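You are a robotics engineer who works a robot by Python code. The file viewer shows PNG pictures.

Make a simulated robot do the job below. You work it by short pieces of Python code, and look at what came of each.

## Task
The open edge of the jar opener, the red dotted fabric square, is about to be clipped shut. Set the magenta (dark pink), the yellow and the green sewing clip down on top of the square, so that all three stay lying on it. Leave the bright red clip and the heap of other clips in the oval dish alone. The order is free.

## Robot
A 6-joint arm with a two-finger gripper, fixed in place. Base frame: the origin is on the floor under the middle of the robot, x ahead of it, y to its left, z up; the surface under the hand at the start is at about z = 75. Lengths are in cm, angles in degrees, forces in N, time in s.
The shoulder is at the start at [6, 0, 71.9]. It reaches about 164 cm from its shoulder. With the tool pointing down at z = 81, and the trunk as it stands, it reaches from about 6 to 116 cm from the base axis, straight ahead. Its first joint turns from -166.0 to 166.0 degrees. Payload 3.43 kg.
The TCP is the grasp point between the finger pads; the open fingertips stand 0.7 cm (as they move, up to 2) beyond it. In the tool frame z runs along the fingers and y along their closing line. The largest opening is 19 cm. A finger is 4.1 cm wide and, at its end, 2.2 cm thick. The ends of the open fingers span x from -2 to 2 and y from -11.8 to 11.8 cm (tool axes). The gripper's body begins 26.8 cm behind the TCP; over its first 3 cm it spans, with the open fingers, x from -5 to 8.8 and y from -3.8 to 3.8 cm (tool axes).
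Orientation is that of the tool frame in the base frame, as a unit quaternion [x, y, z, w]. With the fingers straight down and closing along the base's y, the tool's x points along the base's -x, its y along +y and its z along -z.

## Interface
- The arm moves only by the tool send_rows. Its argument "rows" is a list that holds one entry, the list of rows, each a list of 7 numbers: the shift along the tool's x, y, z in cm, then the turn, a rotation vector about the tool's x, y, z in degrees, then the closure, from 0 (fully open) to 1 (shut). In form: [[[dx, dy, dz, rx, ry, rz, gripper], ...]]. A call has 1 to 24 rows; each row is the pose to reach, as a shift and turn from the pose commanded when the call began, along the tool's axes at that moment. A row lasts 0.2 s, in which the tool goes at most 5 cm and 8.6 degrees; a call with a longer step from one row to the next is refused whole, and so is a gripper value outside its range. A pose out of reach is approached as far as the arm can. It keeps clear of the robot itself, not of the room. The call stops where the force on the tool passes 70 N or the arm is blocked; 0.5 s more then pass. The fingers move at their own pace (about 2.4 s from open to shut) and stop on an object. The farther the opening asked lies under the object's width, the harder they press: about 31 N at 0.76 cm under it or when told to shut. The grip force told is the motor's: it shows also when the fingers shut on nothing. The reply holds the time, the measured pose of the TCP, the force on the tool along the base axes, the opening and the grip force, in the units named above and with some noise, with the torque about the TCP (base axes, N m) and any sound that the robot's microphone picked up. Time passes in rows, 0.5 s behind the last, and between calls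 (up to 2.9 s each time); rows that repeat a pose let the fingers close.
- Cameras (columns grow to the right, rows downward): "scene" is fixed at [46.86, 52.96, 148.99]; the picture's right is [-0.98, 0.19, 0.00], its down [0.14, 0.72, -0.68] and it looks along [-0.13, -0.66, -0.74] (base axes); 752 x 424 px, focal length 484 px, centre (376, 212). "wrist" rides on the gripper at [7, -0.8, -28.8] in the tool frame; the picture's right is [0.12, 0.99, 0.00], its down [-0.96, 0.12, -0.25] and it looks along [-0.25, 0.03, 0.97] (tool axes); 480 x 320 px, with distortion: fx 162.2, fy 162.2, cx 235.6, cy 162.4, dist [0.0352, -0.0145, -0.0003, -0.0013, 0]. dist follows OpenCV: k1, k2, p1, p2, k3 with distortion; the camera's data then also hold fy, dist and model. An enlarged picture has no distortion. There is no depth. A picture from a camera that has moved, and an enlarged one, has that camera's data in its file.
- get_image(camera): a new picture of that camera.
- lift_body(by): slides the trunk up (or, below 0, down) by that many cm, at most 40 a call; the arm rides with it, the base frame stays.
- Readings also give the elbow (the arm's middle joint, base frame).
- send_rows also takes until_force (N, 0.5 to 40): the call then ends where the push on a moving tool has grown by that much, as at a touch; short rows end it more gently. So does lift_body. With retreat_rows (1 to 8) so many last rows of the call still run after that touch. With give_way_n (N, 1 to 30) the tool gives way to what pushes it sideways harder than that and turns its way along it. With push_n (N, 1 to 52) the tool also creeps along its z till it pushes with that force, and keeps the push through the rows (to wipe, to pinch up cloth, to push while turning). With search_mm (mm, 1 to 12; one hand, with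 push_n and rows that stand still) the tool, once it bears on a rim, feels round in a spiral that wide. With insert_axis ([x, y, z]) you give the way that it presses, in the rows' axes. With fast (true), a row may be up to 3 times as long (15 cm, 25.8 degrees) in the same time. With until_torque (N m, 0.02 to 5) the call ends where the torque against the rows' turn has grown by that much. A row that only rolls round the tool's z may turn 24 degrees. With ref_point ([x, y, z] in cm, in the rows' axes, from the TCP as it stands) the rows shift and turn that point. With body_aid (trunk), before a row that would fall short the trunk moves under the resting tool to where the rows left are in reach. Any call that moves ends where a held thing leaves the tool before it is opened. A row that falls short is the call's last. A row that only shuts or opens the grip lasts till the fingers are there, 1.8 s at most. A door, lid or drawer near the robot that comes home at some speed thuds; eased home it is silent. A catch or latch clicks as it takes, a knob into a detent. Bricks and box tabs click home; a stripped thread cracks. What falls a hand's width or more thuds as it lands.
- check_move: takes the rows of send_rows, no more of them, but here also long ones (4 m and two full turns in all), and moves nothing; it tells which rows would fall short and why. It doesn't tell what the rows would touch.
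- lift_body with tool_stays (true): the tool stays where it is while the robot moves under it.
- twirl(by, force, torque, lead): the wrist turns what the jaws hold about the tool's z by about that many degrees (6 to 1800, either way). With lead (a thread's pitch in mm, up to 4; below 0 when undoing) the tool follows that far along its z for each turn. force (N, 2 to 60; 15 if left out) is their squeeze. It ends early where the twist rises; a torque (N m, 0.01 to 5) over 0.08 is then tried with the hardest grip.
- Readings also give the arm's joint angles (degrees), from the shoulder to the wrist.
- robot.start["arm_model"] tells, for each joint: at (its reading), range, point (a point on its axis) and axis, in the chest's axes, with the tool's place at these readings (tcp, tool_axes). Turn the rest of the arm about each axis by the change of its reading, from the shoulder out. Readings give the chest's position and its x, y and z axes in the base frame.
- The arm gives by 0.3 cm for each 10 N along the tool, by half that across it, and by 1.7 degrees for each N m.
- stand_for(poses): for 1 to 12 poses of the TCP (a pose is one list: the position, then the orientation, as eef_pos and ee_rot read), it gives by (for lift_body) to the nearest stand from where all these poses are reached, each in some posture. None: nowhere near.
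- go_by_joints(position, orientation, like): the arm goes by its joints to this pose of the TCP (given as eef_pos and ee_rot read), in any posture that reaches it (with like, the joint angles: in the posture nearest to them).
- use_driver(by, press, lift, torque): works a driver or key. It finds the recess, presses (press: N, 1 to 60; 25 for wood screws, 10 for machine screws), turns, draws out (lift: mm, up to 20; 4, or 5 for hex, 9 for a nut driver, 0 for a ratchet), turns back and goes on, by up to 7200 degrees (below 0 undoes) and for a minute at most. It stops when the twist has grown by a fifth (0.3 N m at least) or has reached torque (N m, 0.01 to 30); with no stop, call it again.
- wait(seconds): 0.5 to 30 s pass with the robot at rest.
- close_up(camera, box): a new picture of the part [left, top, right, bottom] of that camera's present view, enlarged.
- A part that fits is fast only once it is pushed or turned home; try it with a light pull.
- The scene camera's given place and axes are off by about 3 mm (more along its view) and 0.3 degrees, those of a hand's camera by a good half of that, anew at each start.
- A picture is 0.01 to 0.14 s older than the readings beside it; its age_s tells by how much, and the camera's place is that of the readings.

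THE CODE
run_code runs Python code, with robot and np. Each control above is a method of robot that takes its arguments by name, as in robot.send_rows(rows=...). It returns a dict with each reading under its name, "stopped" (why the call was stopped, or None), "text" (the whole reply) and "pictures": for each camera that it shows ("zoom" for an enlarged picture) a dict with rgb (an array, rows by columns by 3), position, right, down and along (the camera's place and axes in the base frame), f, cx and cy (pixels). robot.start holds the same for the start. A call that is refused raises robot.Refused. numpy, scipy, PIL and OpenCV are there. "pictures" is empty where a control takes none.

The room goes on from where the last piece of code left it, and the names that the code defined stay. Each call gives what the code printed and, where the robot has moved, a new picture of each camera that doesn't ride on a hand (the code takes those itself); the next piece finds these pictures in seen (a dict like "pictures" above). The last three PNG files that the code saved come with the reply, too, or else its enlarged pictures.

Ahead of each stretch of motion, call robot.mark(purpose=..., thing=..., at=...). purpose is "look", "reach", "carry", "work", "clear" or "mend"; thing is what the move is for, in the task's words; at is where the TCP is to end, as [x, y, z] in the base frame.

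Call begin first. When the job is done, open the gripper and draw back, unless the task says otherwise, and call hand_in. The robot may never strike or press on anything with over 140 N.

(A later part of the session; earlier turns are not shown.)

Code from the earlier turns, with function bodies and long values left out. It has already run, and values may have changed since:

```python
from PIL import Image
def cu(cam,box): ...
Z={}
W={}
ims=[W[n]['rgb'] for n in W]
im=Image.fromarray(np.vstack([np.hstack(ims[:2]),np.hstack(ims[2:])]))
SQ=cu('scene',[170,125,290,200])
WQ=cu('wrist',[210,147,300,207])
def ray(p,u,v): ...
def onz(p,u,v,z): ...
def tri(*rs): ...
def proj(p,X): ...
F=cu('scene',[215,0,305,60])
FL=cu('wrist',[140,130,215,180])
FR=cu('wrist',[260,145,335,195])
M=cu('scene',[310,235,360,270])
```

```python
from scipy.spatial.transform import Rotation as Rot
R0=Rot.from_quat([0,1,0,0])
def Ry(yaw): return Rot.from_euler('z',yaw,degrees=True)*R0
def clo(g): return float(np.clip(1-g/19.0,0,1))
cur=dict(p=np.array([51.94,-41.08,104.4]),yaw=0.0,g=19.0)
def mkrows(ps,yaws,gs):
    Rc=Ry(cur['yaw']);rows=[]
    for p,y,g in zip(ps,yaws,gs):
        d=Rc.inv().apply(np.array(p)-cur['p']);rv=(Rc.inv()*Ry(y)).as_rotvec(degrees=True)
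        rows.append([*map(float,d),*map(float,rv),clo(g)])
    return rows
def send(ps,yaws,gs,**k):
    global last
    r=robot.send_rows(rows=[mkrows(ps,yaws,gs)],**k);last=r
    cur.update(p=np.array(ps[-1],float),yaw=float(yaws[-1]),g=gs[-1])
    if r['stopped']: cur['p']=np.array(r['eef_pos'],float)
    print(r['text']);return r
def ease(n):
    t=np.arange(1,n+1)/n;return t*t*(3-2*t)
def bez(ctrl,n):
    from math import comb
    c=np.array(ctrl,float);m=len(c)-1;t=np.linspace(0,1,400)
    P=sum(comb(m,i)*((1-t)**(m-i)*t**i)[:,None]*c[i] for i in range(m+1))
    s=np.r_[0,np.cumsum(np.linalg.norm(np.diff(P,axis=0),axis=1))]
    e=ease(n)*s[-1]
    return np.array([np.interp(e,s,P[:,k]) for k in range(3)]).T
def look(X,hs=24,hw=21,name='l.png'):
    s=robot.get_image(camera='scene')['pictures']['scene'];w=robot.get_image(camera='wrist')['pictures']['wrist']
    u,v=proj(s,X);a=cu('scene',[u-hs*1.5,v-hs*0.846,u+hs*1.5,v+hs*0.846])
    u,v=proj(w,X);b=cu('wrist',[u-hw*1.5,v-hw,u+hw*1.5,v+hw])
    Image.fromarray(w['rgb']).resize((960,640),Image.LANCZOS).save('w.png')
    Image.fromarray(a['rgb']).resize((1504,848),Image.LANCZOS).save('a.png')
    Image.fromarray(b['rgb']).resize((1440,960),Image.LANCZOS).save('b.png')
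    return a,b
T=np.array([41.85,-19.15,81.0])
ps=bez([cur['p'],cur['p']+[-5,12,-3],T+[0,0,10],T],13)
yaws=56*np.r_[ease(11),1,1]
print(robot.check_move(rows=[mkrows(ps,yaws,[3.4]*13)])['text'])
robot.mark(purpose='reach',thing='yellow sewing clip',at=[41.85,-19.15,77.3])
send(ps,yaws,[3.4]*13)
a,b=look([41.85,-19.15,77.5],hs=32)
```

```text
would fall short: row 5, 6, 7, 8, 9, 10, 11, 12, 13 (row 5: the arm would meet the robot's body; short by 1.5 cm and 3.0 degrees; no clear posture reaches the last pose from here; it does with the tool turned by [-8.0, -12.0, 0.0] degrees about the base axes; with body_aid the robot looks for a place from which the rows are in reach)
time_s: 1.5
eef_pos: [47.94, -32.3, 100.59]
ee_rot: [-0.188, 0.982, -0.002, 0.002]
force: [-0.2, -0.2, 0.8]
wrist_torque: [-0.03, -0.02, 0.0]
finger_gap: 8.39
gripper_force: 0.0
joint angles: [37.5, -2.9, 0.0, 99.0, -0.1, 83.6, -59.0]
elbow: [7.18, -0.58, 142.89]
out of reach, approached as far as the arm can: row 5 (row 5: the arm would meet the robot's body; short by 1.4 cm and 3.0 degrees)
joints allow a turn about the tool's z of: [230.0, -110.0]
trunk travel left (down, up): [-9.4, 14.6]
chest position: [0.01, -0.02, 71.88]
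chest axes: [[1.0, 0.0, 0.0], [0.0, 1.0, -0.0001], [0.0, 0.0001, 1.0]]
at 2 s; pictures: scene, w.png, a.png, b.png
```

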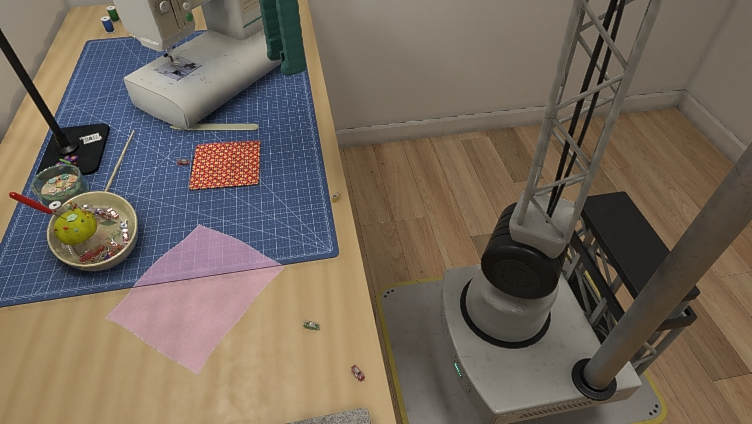

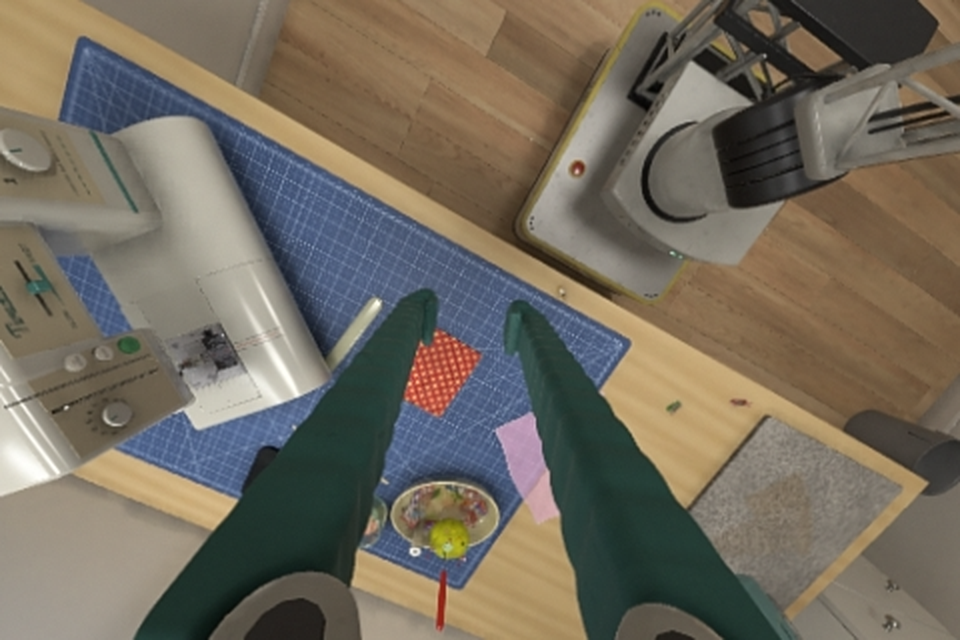

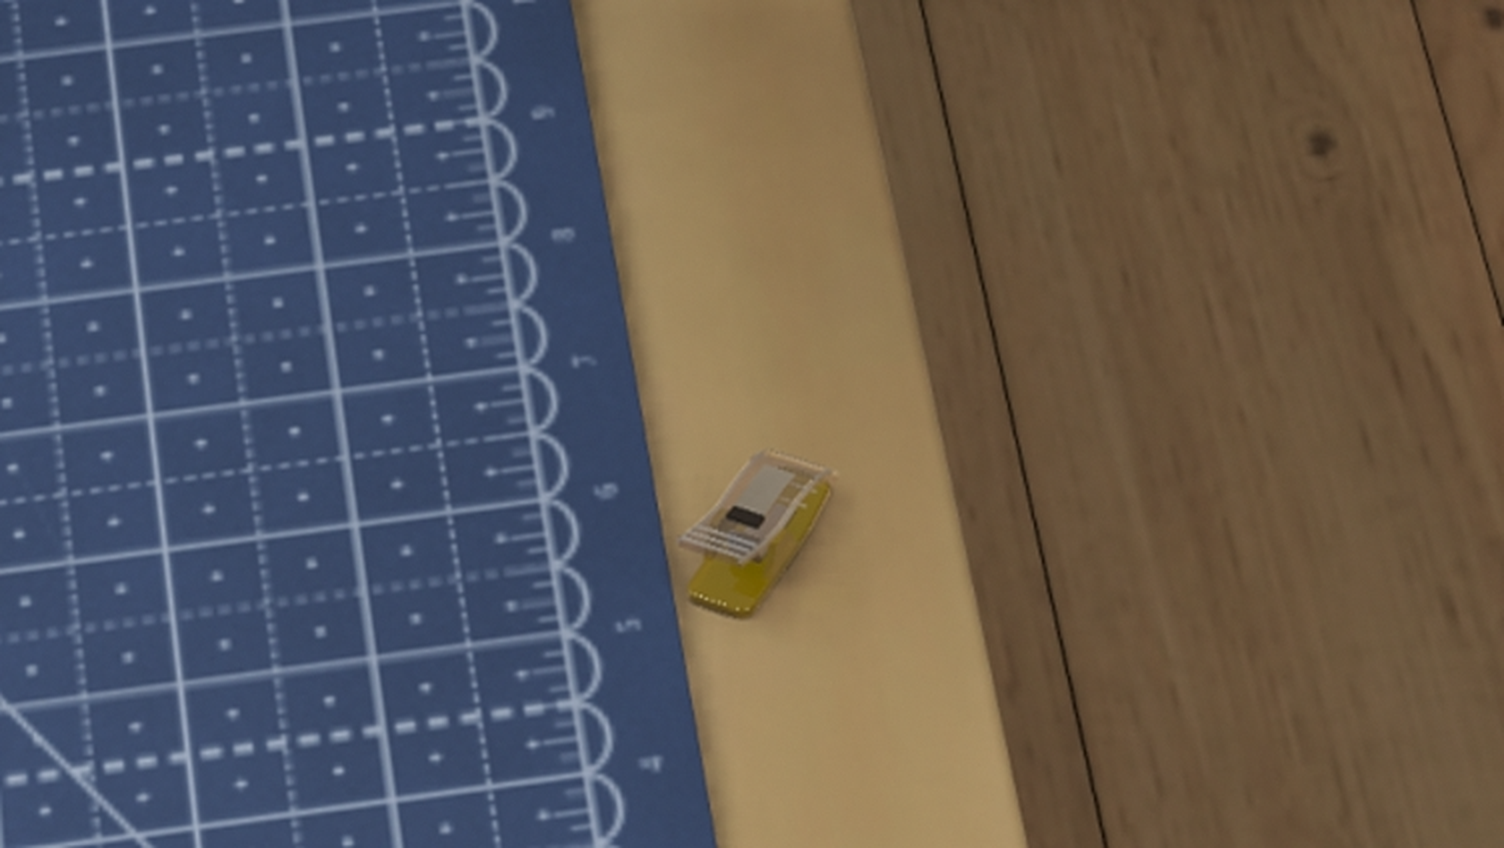

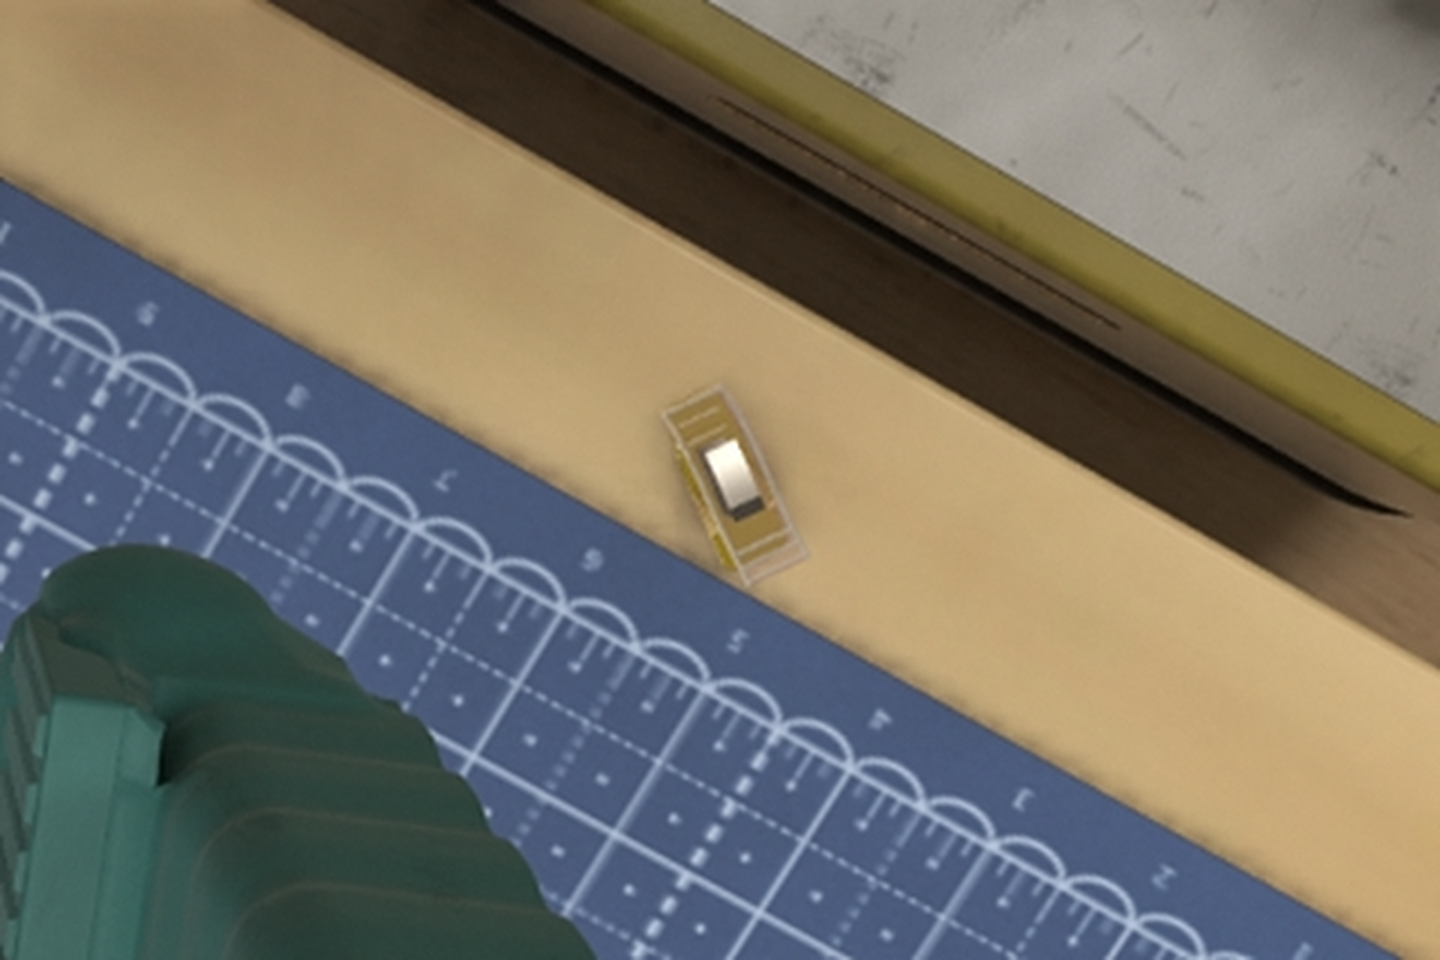

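```python
r=robot.get_image(camera='scene');print(r['text'])
def pose(p,yaw): return [*map(float,p),*map(float,Ry(yaw).as_quat())]
Y=[41.85,-19.15,77.2];G=[49.9,10.2,77.2];Mg=[43.6,19.95,77.2];S=[63,-33,78]
for n,p,y in [('Y',Y,56),('Y',Y,-124),('G',G,-21.5),('G',G,158.5),('M',Mg,-63),('M',Mg,117),('S',S,0)]:
    print(n,y,robot.stand_for(poses=[pose(p,y),pose(np.array(p)+[0,0,6],y)])['text'])
print(robot.stand_for(poses=[pose(np.array(p)+[0,0,dz],y) for p,y in [(Y,56),(G,-21.5),(Mg,-63),(S,0)] for dz in (0,7)]))
```

```text
taken
Y 56 by: None
Y -124 by: None
G -21.5 by: 0.0
G 158.5 by: 0.0
M -63 by: 0.0
M 117 by: 0.0
S 0 by: 0.0
{'stopped': None, 'text': 'by: None', 'by': None, 'pictures': {}}
at 2 s; pictures: scene
```

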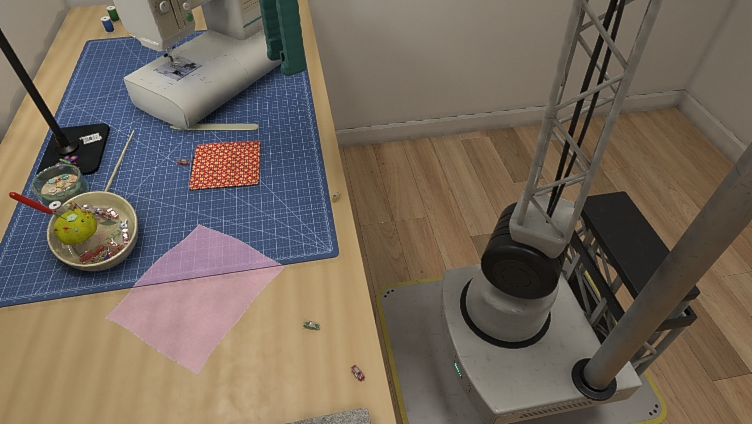

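```python
import time
t0=time.time()
def sf(p,R):
    return robot.stand_for(poses=[[*map(float,p),*map(float,R.as_quat())]])['by']
for y in (-32,-26,-19,-12,-5,5,20):
    print(y,[sf([x,y,77.2],Ry(56)) for x in (34,38,42,44,46,48,52)])
print(time.time()-t0)
for z in (77.2,80,83,90): print(z,[sf([41.85,-19.15,z],Ry(y)) for y in (0,56,90,-34,-124)])
am=robot.start['arm_model']
def fk(q,chz=71.88):
    p=np.array(am['tcp']);Rm=np.array(am['tool_axes']).T;pts=np.array(am['point']).copy()
    for i in range(6,-1,-1):
        ax=np.array(am['axis'][i])
        if not ax.any(): continue
        Ri=Rot.from_rotvec(ax/np.linalg.norm(ax)*np.radians(q[i]-am['at'][i])).as_matrix();o=np.array(am['point'][i])
        p=o+Ri@(p-o);Rm=Ri@Rm
        pts[i+1:]=o+(pts[i+1:]-o)@Ri.T
    return p+[0,0,chz],Rm,pts+[0,0,chz]
from scipy.optimize import least_squares
def ik(p,R,q0,chz=71.88):
    idx=[0,1,3,4,5,6]
    def f(x):
        q=np.zeros(7);q[idx]=x;a,b,_=fk(q,chz)
        return np.r_[a-p,(Rot.from_matrix(b)*R.inv()).as_rotvec()*50]
    s=least_squares(f,np.array(q0)[idx]);q=np.zeros(7);q[idx]=s.x;return q
q0=last['joint angles']
for n,p,y in [('Y',Y,56),('G',G,-21.5),('M',Mg,-63),('S',S,0)]:
    for chz in (62.5,71.88,86.4):
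        q=ik(p,Ry(y),q0,chz);print(n,chz,q,fk(q,chz)[2][3])
```

```text
-32 [10.0, 10.0, 0.0, 0.0, 0.0, 0.0, 0.0]
-26 [None, 10.0, 10.0, 10.0, 0.0, 0.0, 0.0]
-19 [None, None, 10.0, 10.0, 10.0, 10.0, 0.0]
-12 [0.0, 0.0, 0.0, 0.0, 0.0, 0.0, 0.0]
-5 [0.0, 0.0, 0.0, 0.0, 0.0, 0.0, 0.0]
5 [0.0, 0.0, 0.0, 0.0, 0.0, 0.0, 0.0]
20 [0.0, 0.0, 0.0, 0.0, 0.0, 0.0, 0.0]
5.925990104675293
77.2 [10.0, 10.0, 10.0, 10.0, 10.0]
80 [None, None, None, None, None]
83 [None, None, None, None, None]
90 [None, None, None, None, None]
Y 62.5 [ 28.12 -10.99   0.   122.3   -0.    68.7  -84.12] [ -1.79   4.17 132.88]
Y 71.88 [ 28.12  -7.81   0.   130.85   0.    56.97 -84.12] [  1.67   2.32 142.64]
Y 86.4 [ 28.12   1.28   0.   142.21   0.    36.52 -84.12] [ 11.57  -2.97 157.04]
G 62.5 [-13.07  -7.3    0.   119.09   0.    68.21  34.58] [  1.83  -0.96 133.3 ]
G 71.88 [-13.07  -4.16   0.   127.41   0.    56.75  34.57] [  5.61  -0.08 142.81]
G 86.4 [-13.07   4.46   0.   138.26   0.    37.28  34.57] [ 15.97   2.32 156.58]
M 62.5 [-27.93  -9.38   0.   120.94  -0.    68.44  90.94] [ -0.05  -3.2  133.1 ]
M 71.88 [-27.94  -6.21   0.   129.38   0.    56.83  90.94] [  3.41  -1.37 142.75]
M 86.4 [-27.94   2.68   0.   140.51   0.    36.81  90.94] [ 13.11   3.77 156.87]
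S 62.5 [ 30.08   9.08   0.    99.88  -0.    71.05 -30.07] [ 19.72  -7.94 131.63]
S 71.88 [ 30.08  11.52   0.   107.61  -0.    60.88 -30.07] [ 22.25  -9.41 140.27]
S 86.4 [ 30.08  17.86   0.   117.07   0.    45.08 -30.07] [ 28.68 -13.13 152.3 ]
at 2 s; pictures: scene
```

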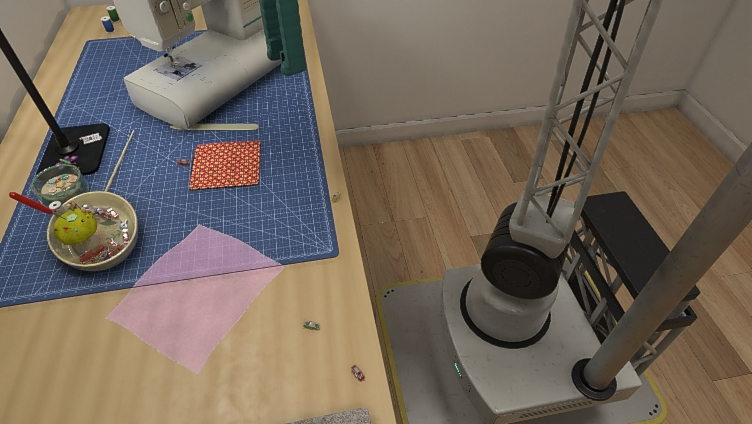

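```python
# boundary of shoulder pitch vs first joint, at present trunk height
for az in (20,24,28,32,37):
    lo,hi=36,60
    for _ in range(6):
        m=(lo+hi)/2;p=[6+m*np.cos(np.radians(az)),-m*np.sin(np.radians(az)),78]
        if sf(p,Ry(56))==0: hi=m
        else: lo=m
    p=[6+hi*np.cos(np.radians(az)),-hi*np.sin(np.radians(az)),78]
    print(az,hi,ik(p,Ry(56),q0))
P0=np.array([47.94,-32.3,100.59]);T=np.array([41.85,-19.15,80.0])
ps=bez([P0,P0+[0,0,-12],T+[2,-3,4],T],11)
for p in ps: print(p,ik(p,Ry(56),q0,86.3))
```

```text
20 36.375 [ 20.02 -11.82   0.   133.22   0.    58.61 -76.01]
24 48.0 [ 24.01  -2.14   0.   124.35   0.    57.79 -80.01]
28 48.0 [ 28.01  -2.14   0.   124.35   0.    57.79 -84.01]
32 47.625 [ 32.01  -2.44   0.   124.66  -0.    57.78 -88.01]
37 47.625 [ 37.01  -2.44   0.   124.66  -0.    57.78 -93.01]
[ 47.94 -32.29  99.98] [ 37.61  -0.68   0.   113.7   -0.    66.99 -93.6 ]
[ 47.89 -32.17  98.31] [ 37.54  -0.32   0.   115.27  -0.    65.06 -93.53]
[ 47.7  -31.72  95.85] [ 37.27   0.09   0.   117.75  -0.    62.17 -93.26]
[ 47.29 -30.71  92.96] [ 36.65   0.37   0.   120.97  -0.    58.67 -92.65]
[ 46.59 -29.05  90.02] [ 35.6    0.38   0.   124.66  -0.    54.97 -91.59]
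[ 45.66 -26.89  87.34] [ 34.15   0.11   0.   128.47   0.    51.43 -90.14]
[ 44.62 -24.54  85.03] [ 32.45  -0.32   0.   132.07   0.    48.25 -88.45]
[ 43.59 -22.35  83.11] [ 30.75  -0.74   0.   135.24   0.    45.5  -86.74]
[ 42.7  -20.59  81.56] [ 29.32  -0.99   0.   137.79   0.    43.21 -85.31]
[ 42.08 -19.51  80.44] [ 28.41  -1.03   0.   139.51   0.    41.53 -84.41]
[ 41.85 -19.15  80.  ] [ 28.12  -0.99   0.   140.14   0.    40.85 -84.12]
at 2 s; pictures: scene
```

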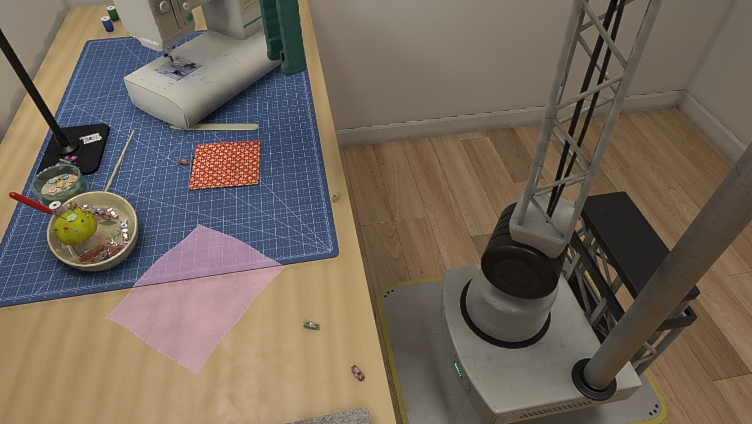

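```python
robot.mark(purpose='reach',thing='yellow sewing clip',at=[41.85,-19.15,77.3])
r=robot.lift_body(by=14.3,tool_stays=True);print(r['text']);last=r
def yaw_of(q): 
    x=Rot.from_quat(q).apply([-1,0,0]);return float(np.degrees(np.arctan2(x[1],x[0])))
cur.update(p=np.array(r['eef_pos']),yaw=yaw_of(r['ee_rot']));print(cur)
P0=cur['p'];ps=bez([P0,P0+[0,0,-12],T+[2,-3,4],T],11)
yaws=cur['yaw']+(56-cur['yaw'])*np.r_[ease(10),1]
c=robot.check_move(rows=[mkrows(ps,yaws,[3.2]*11)]);print(c)
```

```text
time_s: 4.7
eef_pos: [47.94, -32.34, 100.59]
ee_rot: [-0.187, 0.982, -0.001, 0.001]
force: [0.4, 0.7, 0.7]
wrist_torque: [0.03, -0.02, 0.01]
finger_gap: 3.36
gripper_force: 0.1
joint angles: [37.6, -1.0, 0.0, 113.1, 0.0, 67.8, -59.2]
elbow: [8.61, -2.15, 156.72]
trunk travel left (down, up): [-23.7, 0.3]
chest position: [-0.02, -0.0, 85.95]
chest axes: [[1.0, 0.0, 0.0], [0.0, 1.0, 0.0], [0.0, 0.0, 1.0]]
{'p': array([ 47.94, -32.34, 100.59]), 'yaw': 21.563340119094608, 'g': 3.4}
{'stopped': None, 'text': 'every row is in reach', 'every row is in reach': '', 'pictures': {}}
at 5 s; pictures: scene
```

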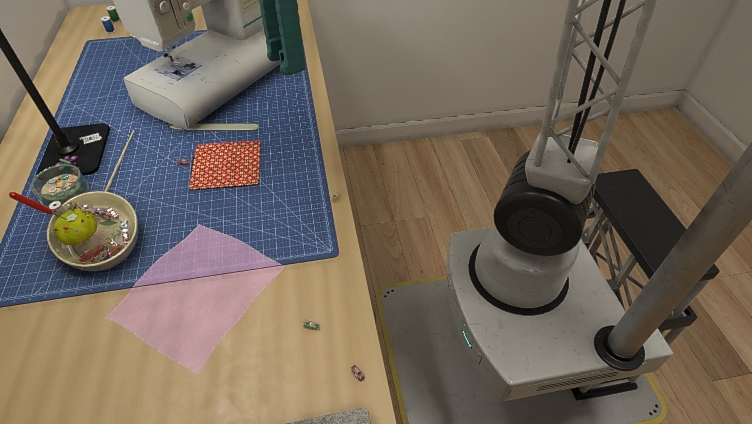

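```python
def send(ps,yaws,gs,**k):
    global last
    rows=mkrows(ps,yaws,gs)
    c=robot.check_move(rows=[rows])['text']
    if 'every row is in reach' not in c: raise RuntimeError(c)
    r=robot.send_rows(rows=[rows],**k);last=r
    cur.update(p=np.array(ps[-1],float),yaw=float(yaws[-1]),g=gs[-1])
    if r['stopped'] or 'out of reach' in r['text']: cur.update(p=np.array(r['eef_pos'],float),yaw=yaw_of(r['ee_rot']))
    print(r['text']);return r
send(ps,yaws,[3.4]*11)
a,b=look([41.85,-19.15,77],hs=26,hw=20)
```

```text
time_s: 7.3
eef_pos: [41.87, -19.09, 80.04]
ee_rot: [-0.469, 0.883, 0.0, 0.0]
force: [0.6, 0.1, 1.1]
wrist_torque: [0.03, 0.0, 0.01]
finger_gap: 3.36
gripper_force: 0.1
joint angles: [28.0, -1.1, 0.0, 139.7, 0.0, 41.5, -83.8]
elbow: [8.98, -1.7, 156.93]
joints allow a turn about the tool's z of: [250.0, -90.0]
trunk travel left (down, up): [-23.7, 0.3]
chest position: [-0.02, -0.0, 85.95]
chest axes: [[1.0, 0.0, 0.0], [0.0, 1.0, 0.0], [0.0, 0.0, 1.0]]
at 7 s; pictures: scene, w.png, a.png, b.png
```

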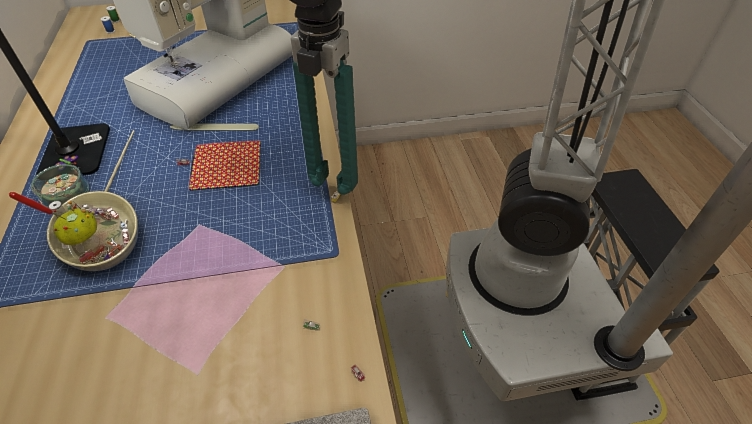

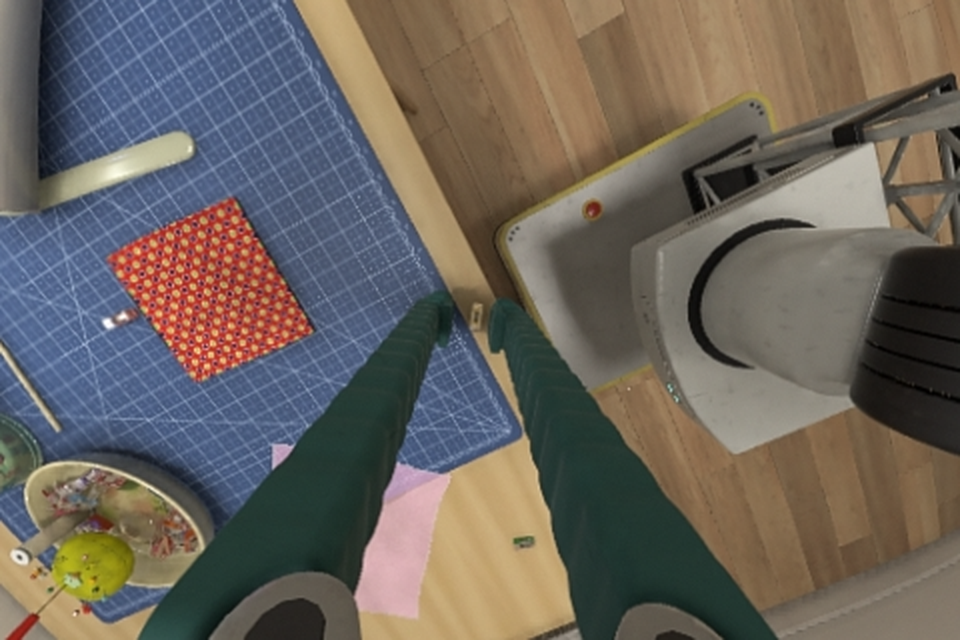

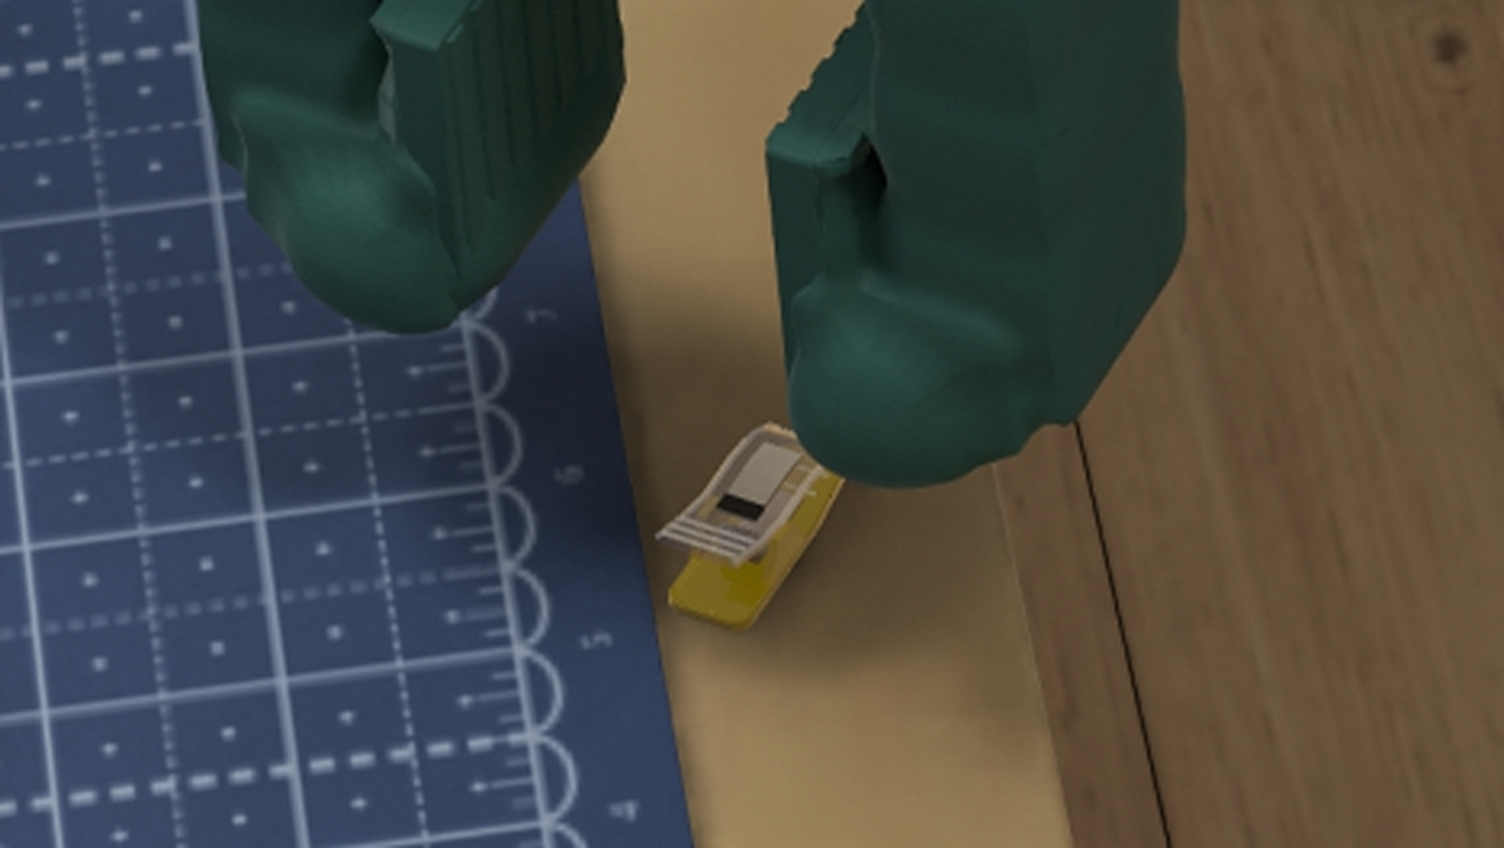

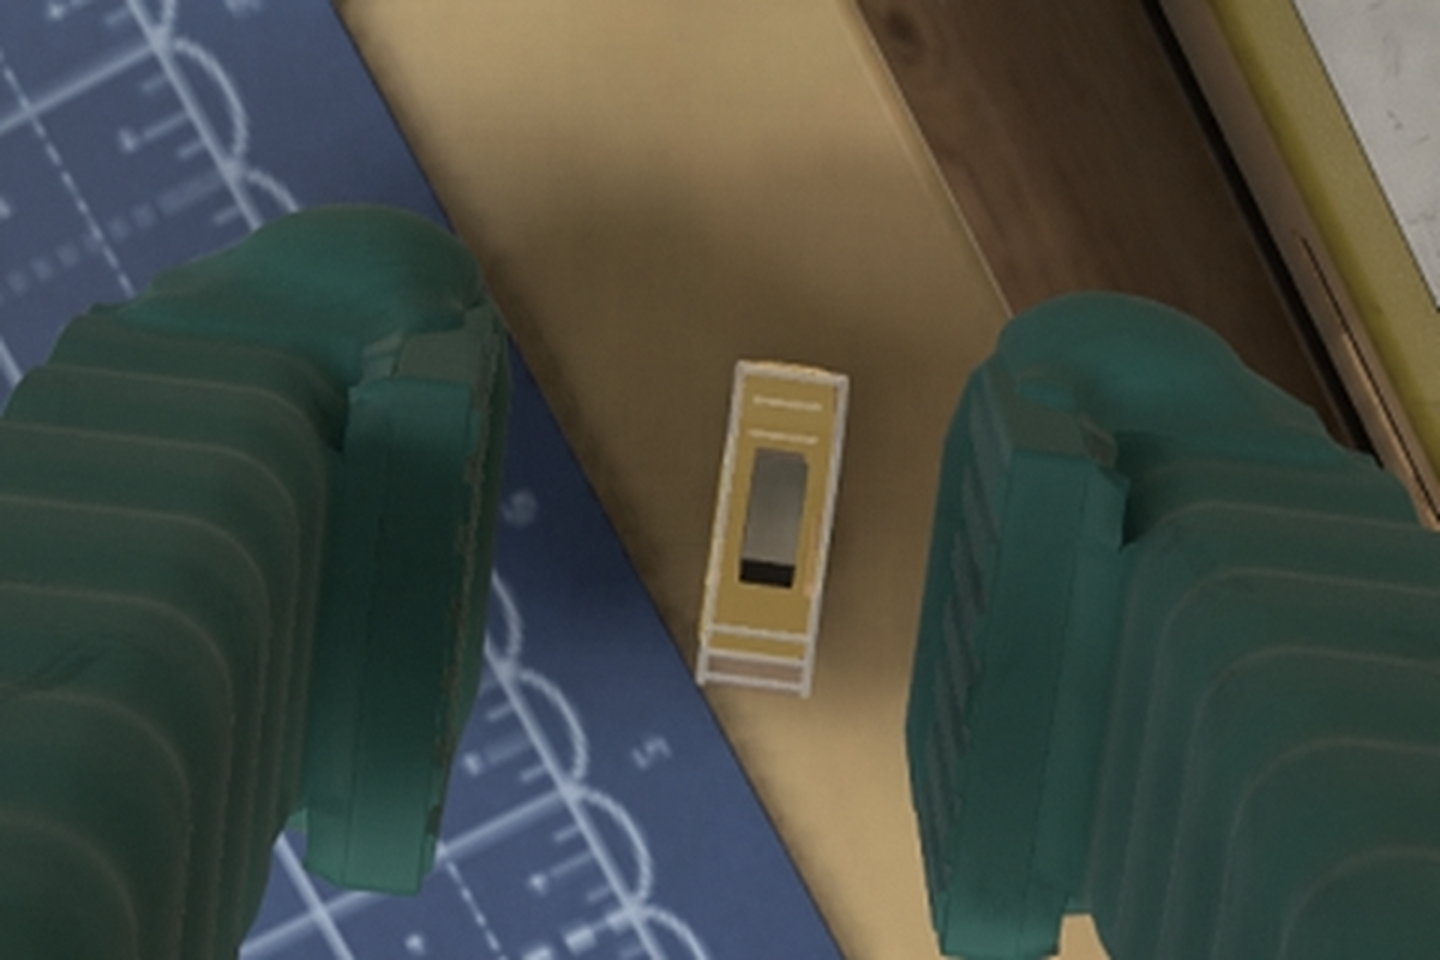

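```python
def B(u,v): return ray(b,u/3,v/3)
def A(u,v): return ray(a,u/2,v/2)
def tool(X): return Rot.from_quat(last['ee_rot']).inv().apply(np.array(X)-last['eef_pos'])
for n,pa,pb in [('black',(741,506),(767,574)),('tailL',(657,538),(699,684)),('tailR',(737,564),(807,696)),('noseL',(770,423),(737,362)),('padL top',(437,48),(417,893)),('padR top',(768,150),(945,955))]:
    x,e=tri(A(*pa),B(*pb));print(n,x,e,tool(x))
for q,z in [((737,362),75.4),((849,376),75.4),((699,684),76.4),((807,696),76.4)]:
    x=onz(b,q[0]/3,q[1]/3,z);print(x,tool(x))
for q in [(510,380),(490,620),(947,435),(908,720),(360,205),(1095,292)]:
    x=onz(b,q[0]/3,q[1]/3,78.6);print('f',x,tool(x))
import cv2
im=np.array(Image.open('a.png'));Rt=Rot.from_quat(last['ee_rot'])
for z,c in [(0,(255,255,0)),(1,(0,255,255)),(2,(255,0,0))]:
  for sy in (-1,1):
    P=[proj(a,last['eef_pos']+Rt.apply([x,sy*y,z]))*2 for x,y in [(-2,1.68),(2,1.68),(2,3.9),(-2,3.9)]]
    cv2.polylines(im,[np.int32(P)],True,c,1)
Image.fromarray(im).save('a2.png')
```

```text
black [ 41.99 -18.19  76.73] [0.11, 0.11] [-0.82  0.41  3.31]
tailL [ 42.94 -17.65  76.95] [0.12, 0.12] [-1.79 -0.08  3.09]
tailR [ 42.16 -17.12  76.94] [0.11, 0.11] [-1.79  0.86  3.1 ]
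noseL [ 41.45 -19.85  76.26] [0.14, 0.14] [ 0.87 -0.08  3.78]
padL top [ 44.59 -18.78  83.35] [0.17, 0.17] [-1.78 -2.08 -3.31]
padR top [ 41.5  -16.69  83.33] [0.1, 0.1] [-1.78  1.65 -3.29]
[ 41.38 -19.69  75.4 ] [0.77 0.07 4.64]
[ 40.57 -19.13  75.4 ] [0.76 1.06 4.64]
[ 42.89 -17.5   76.4 ] [-1.89  0.05  3.64]
[ 42.11 -16.97  76.4 ] [-1.89  0.99  3.64]
f [ 42.79 -20.93  78.6 ] [ 1.01 -1.79  1.44]
f [ 43.85 -19.28  78.6 ] [-0.95 -1.75  1.44]
f [ 39.92 -18.95  78.6 ] [0.97 1.69 1.44]
f [ 41.25 -16.99  78.6 ] [-1.39  1.69  1.44]
f [ 43.18 -22.69  78.6 ] [ 2.26 -3.1   1.44]
f [ 38.38 -19.44  78.6 ] [2.24 2.7  1.44]
at 7 s; pictures: a2.png
```

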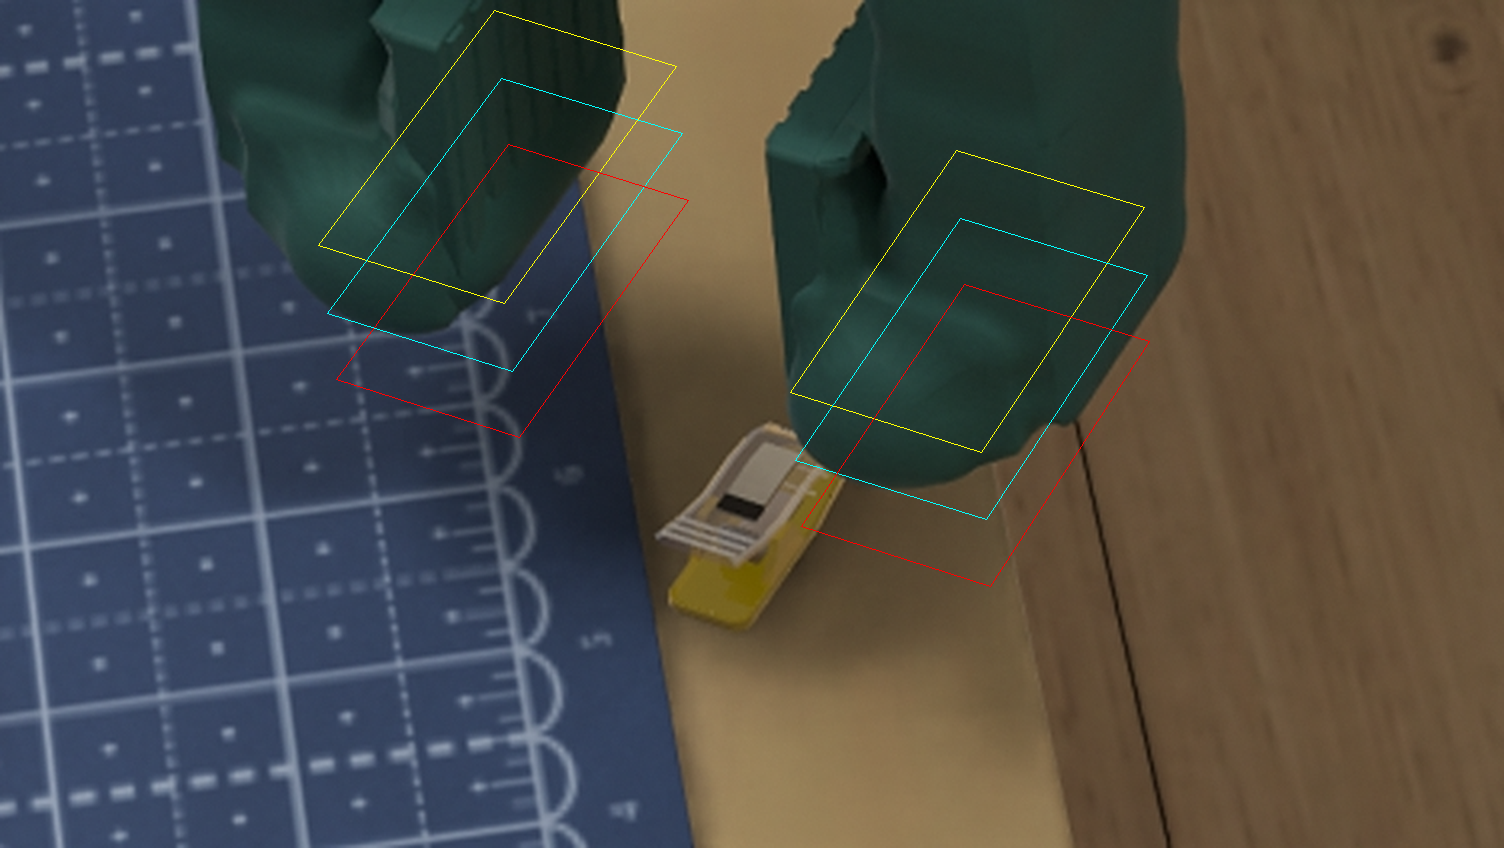

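```python
tg=np.array(last['eef_pos'])+Rt.apply([-0.45,0.58,0]);print(tg)
P0=cur['p'].copy()
zs=[79.7,79.3,78.85,78.4,78.0,77.65,77.4,77.25,77.1,76.98,76.86,76.74,76.62,76.5,76.4]
fr=[0.25,0.6,0.9]+[1]*12
ps=[np.r_[P0[:2]+(tg[:2]-P0[:2])*f,z] for f,z in zip(fr,zs)]
robot.mark(purpose='reach',thing='yellow sewing clip',at=[float(tg[0]),float(tg[1]),77.0])
send(ps,[56]*15,[2.6]*15,until_force=2.5)
a,b=look([tg[0],tg[1],76.5],hs=26,hw=20)
```

```text
[ 41.64 -18.39  80.04]
time_s: 9.7
eef_pos: [41.64, -18.38, 77.33]
ee_rot: [-0.469, 0.883, 0.0, 0.0]
force: [-0.2, 0.2, 0.8]
wrist_torque: [-0.02, -0.01, 0.0]
finger_gap: 2.58
gripper_force: 0.7
joint angles: [27.2, 0.5, 0.0, 142.3, 0.0, 37.3, -83.0]
elbow: [10.54, -2.48, 156.62]
joints allow a turn about the tool's z of: [250.0, -90.0]
trunk travel left (down, up): [-23.6, 0.4]
chest position: [-0.02, -0.0, 85.95]
chest axes: [[1.0, 0.0, 0.0], [0.0, 1.0, 0.0], [0.0, 0.0, 1.0]]
stopped in row 10: the force on the tool changed by as much as was asked; the commanded pose now lies on the row's line, as far along as the tool got
at 10 s; pictures: scene, w.png, a.png, b.png
```

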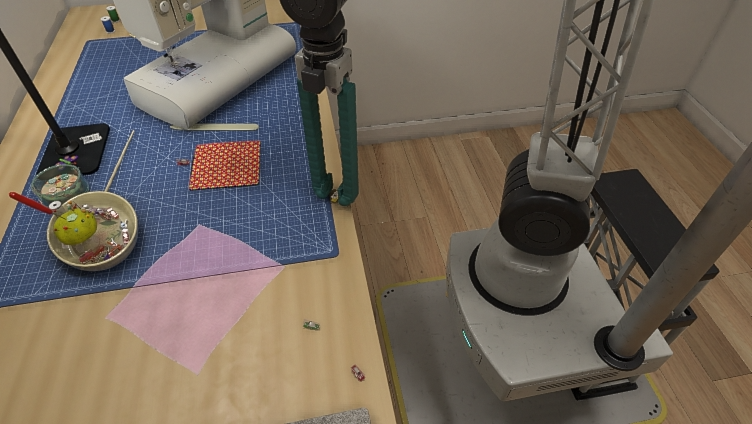

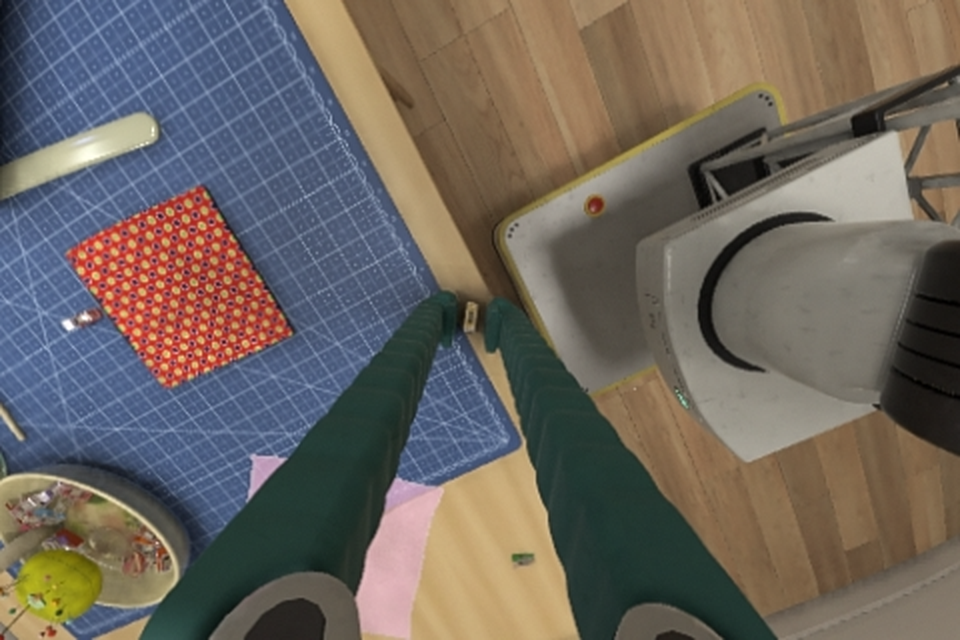

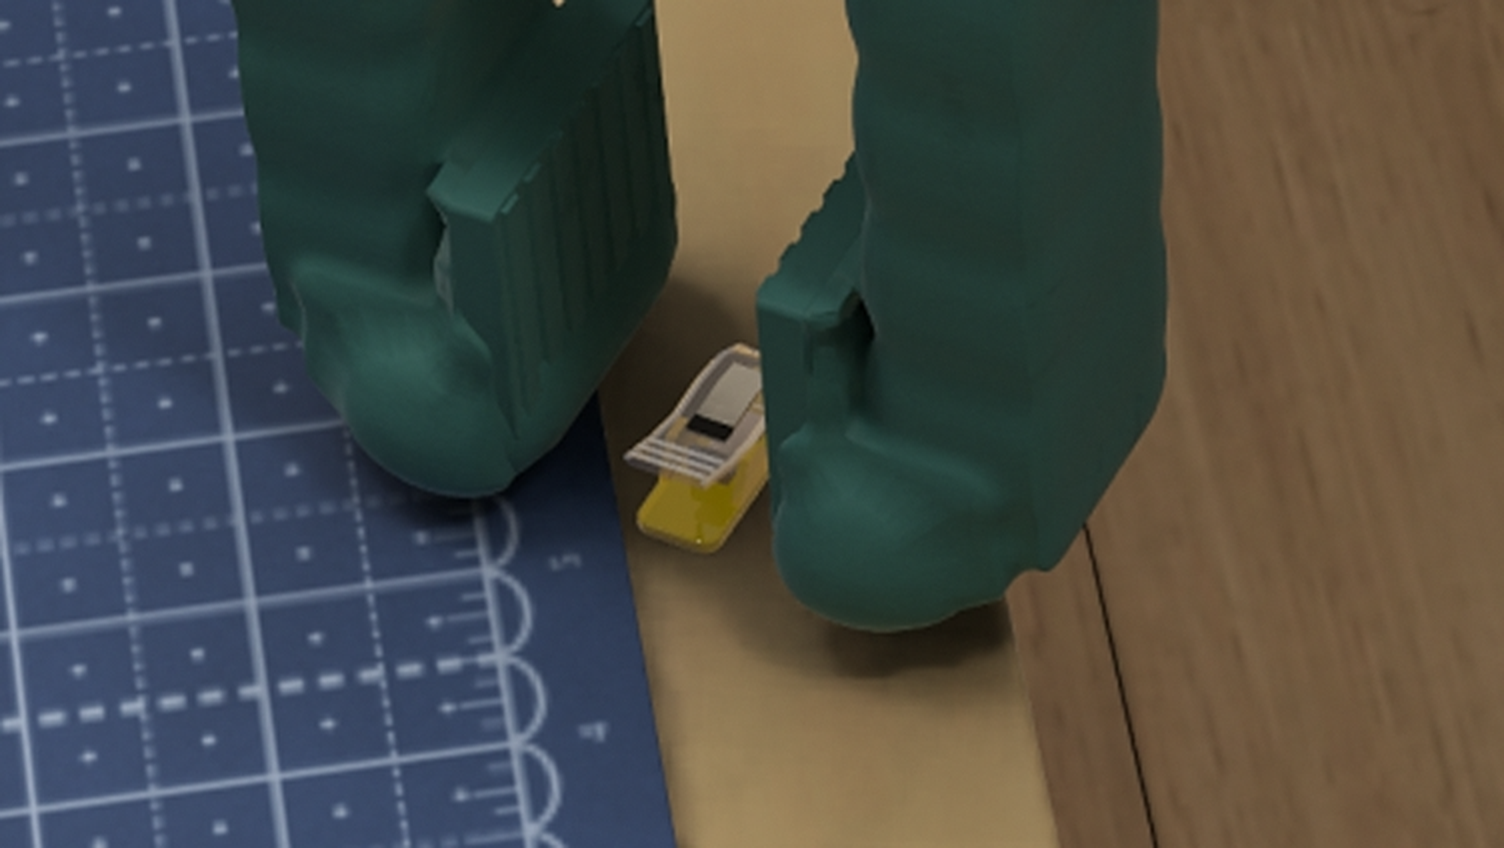

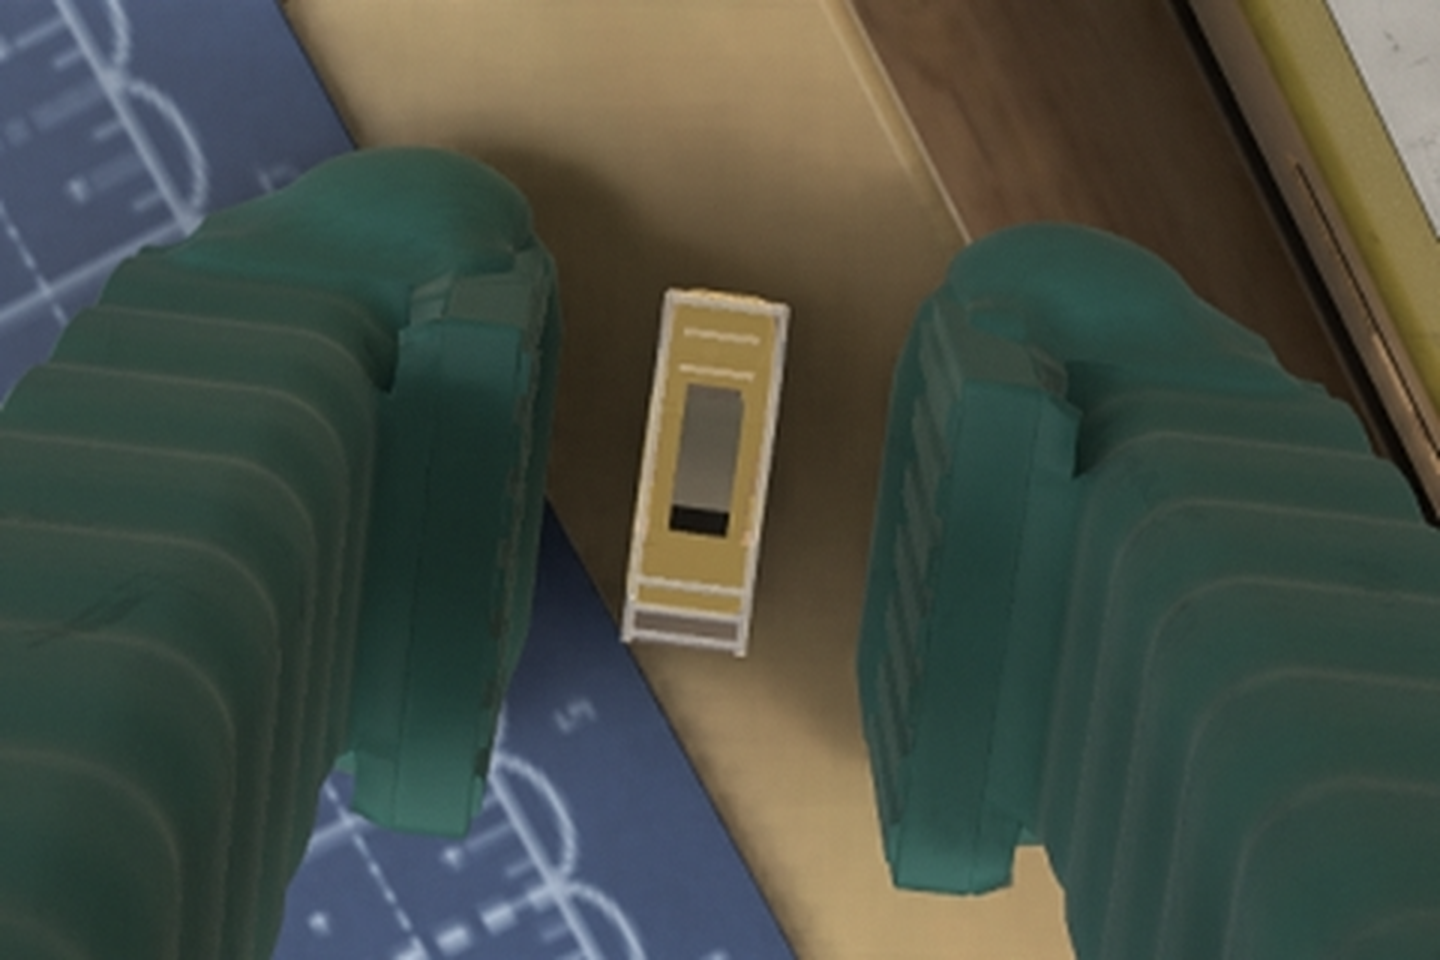

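```python
cur['yaw']=56.0
p=cur['p'].copy()
send([p]*5,[56]*5,[1.9,1.3,0.55,0.55,0.55])
a,b=look([tg[0],tg[1],76.5],hs=26,hw=20)
```

```text
time_s: 11.7
eef_pos: [41.61, -18.37, 77.31]
ee_rot: [-0.469, 0.883, 0.0, 0.0]
force: [-0.5, -0.7, 0.2]
mean force: [0.09, 0.23, 0.26]
wrist_torque: [-0.04, -0.01, 0.04]
finger_gap: 0.85
gripper_force: 5.7
joint angles: [27.2, 0.5, 0.0, 142.4, 0.0, 37.1, -83.0]
elbow: [10.82, -2.07, 156.99]
joints allow a turn about the tool's z of: [250.0, -90.0]
trunk travel left (down, up): [-23.6, 0.4]
chest position: [-0.02, -0.0, 85.95]
chest axes: [[1.0, 0.0, 0.0], [0.0, 1.0, 0.0], [0.0, 0.0, 1.0]]
at 12 s; pictures: scene, w.png, a.png, b.png
```

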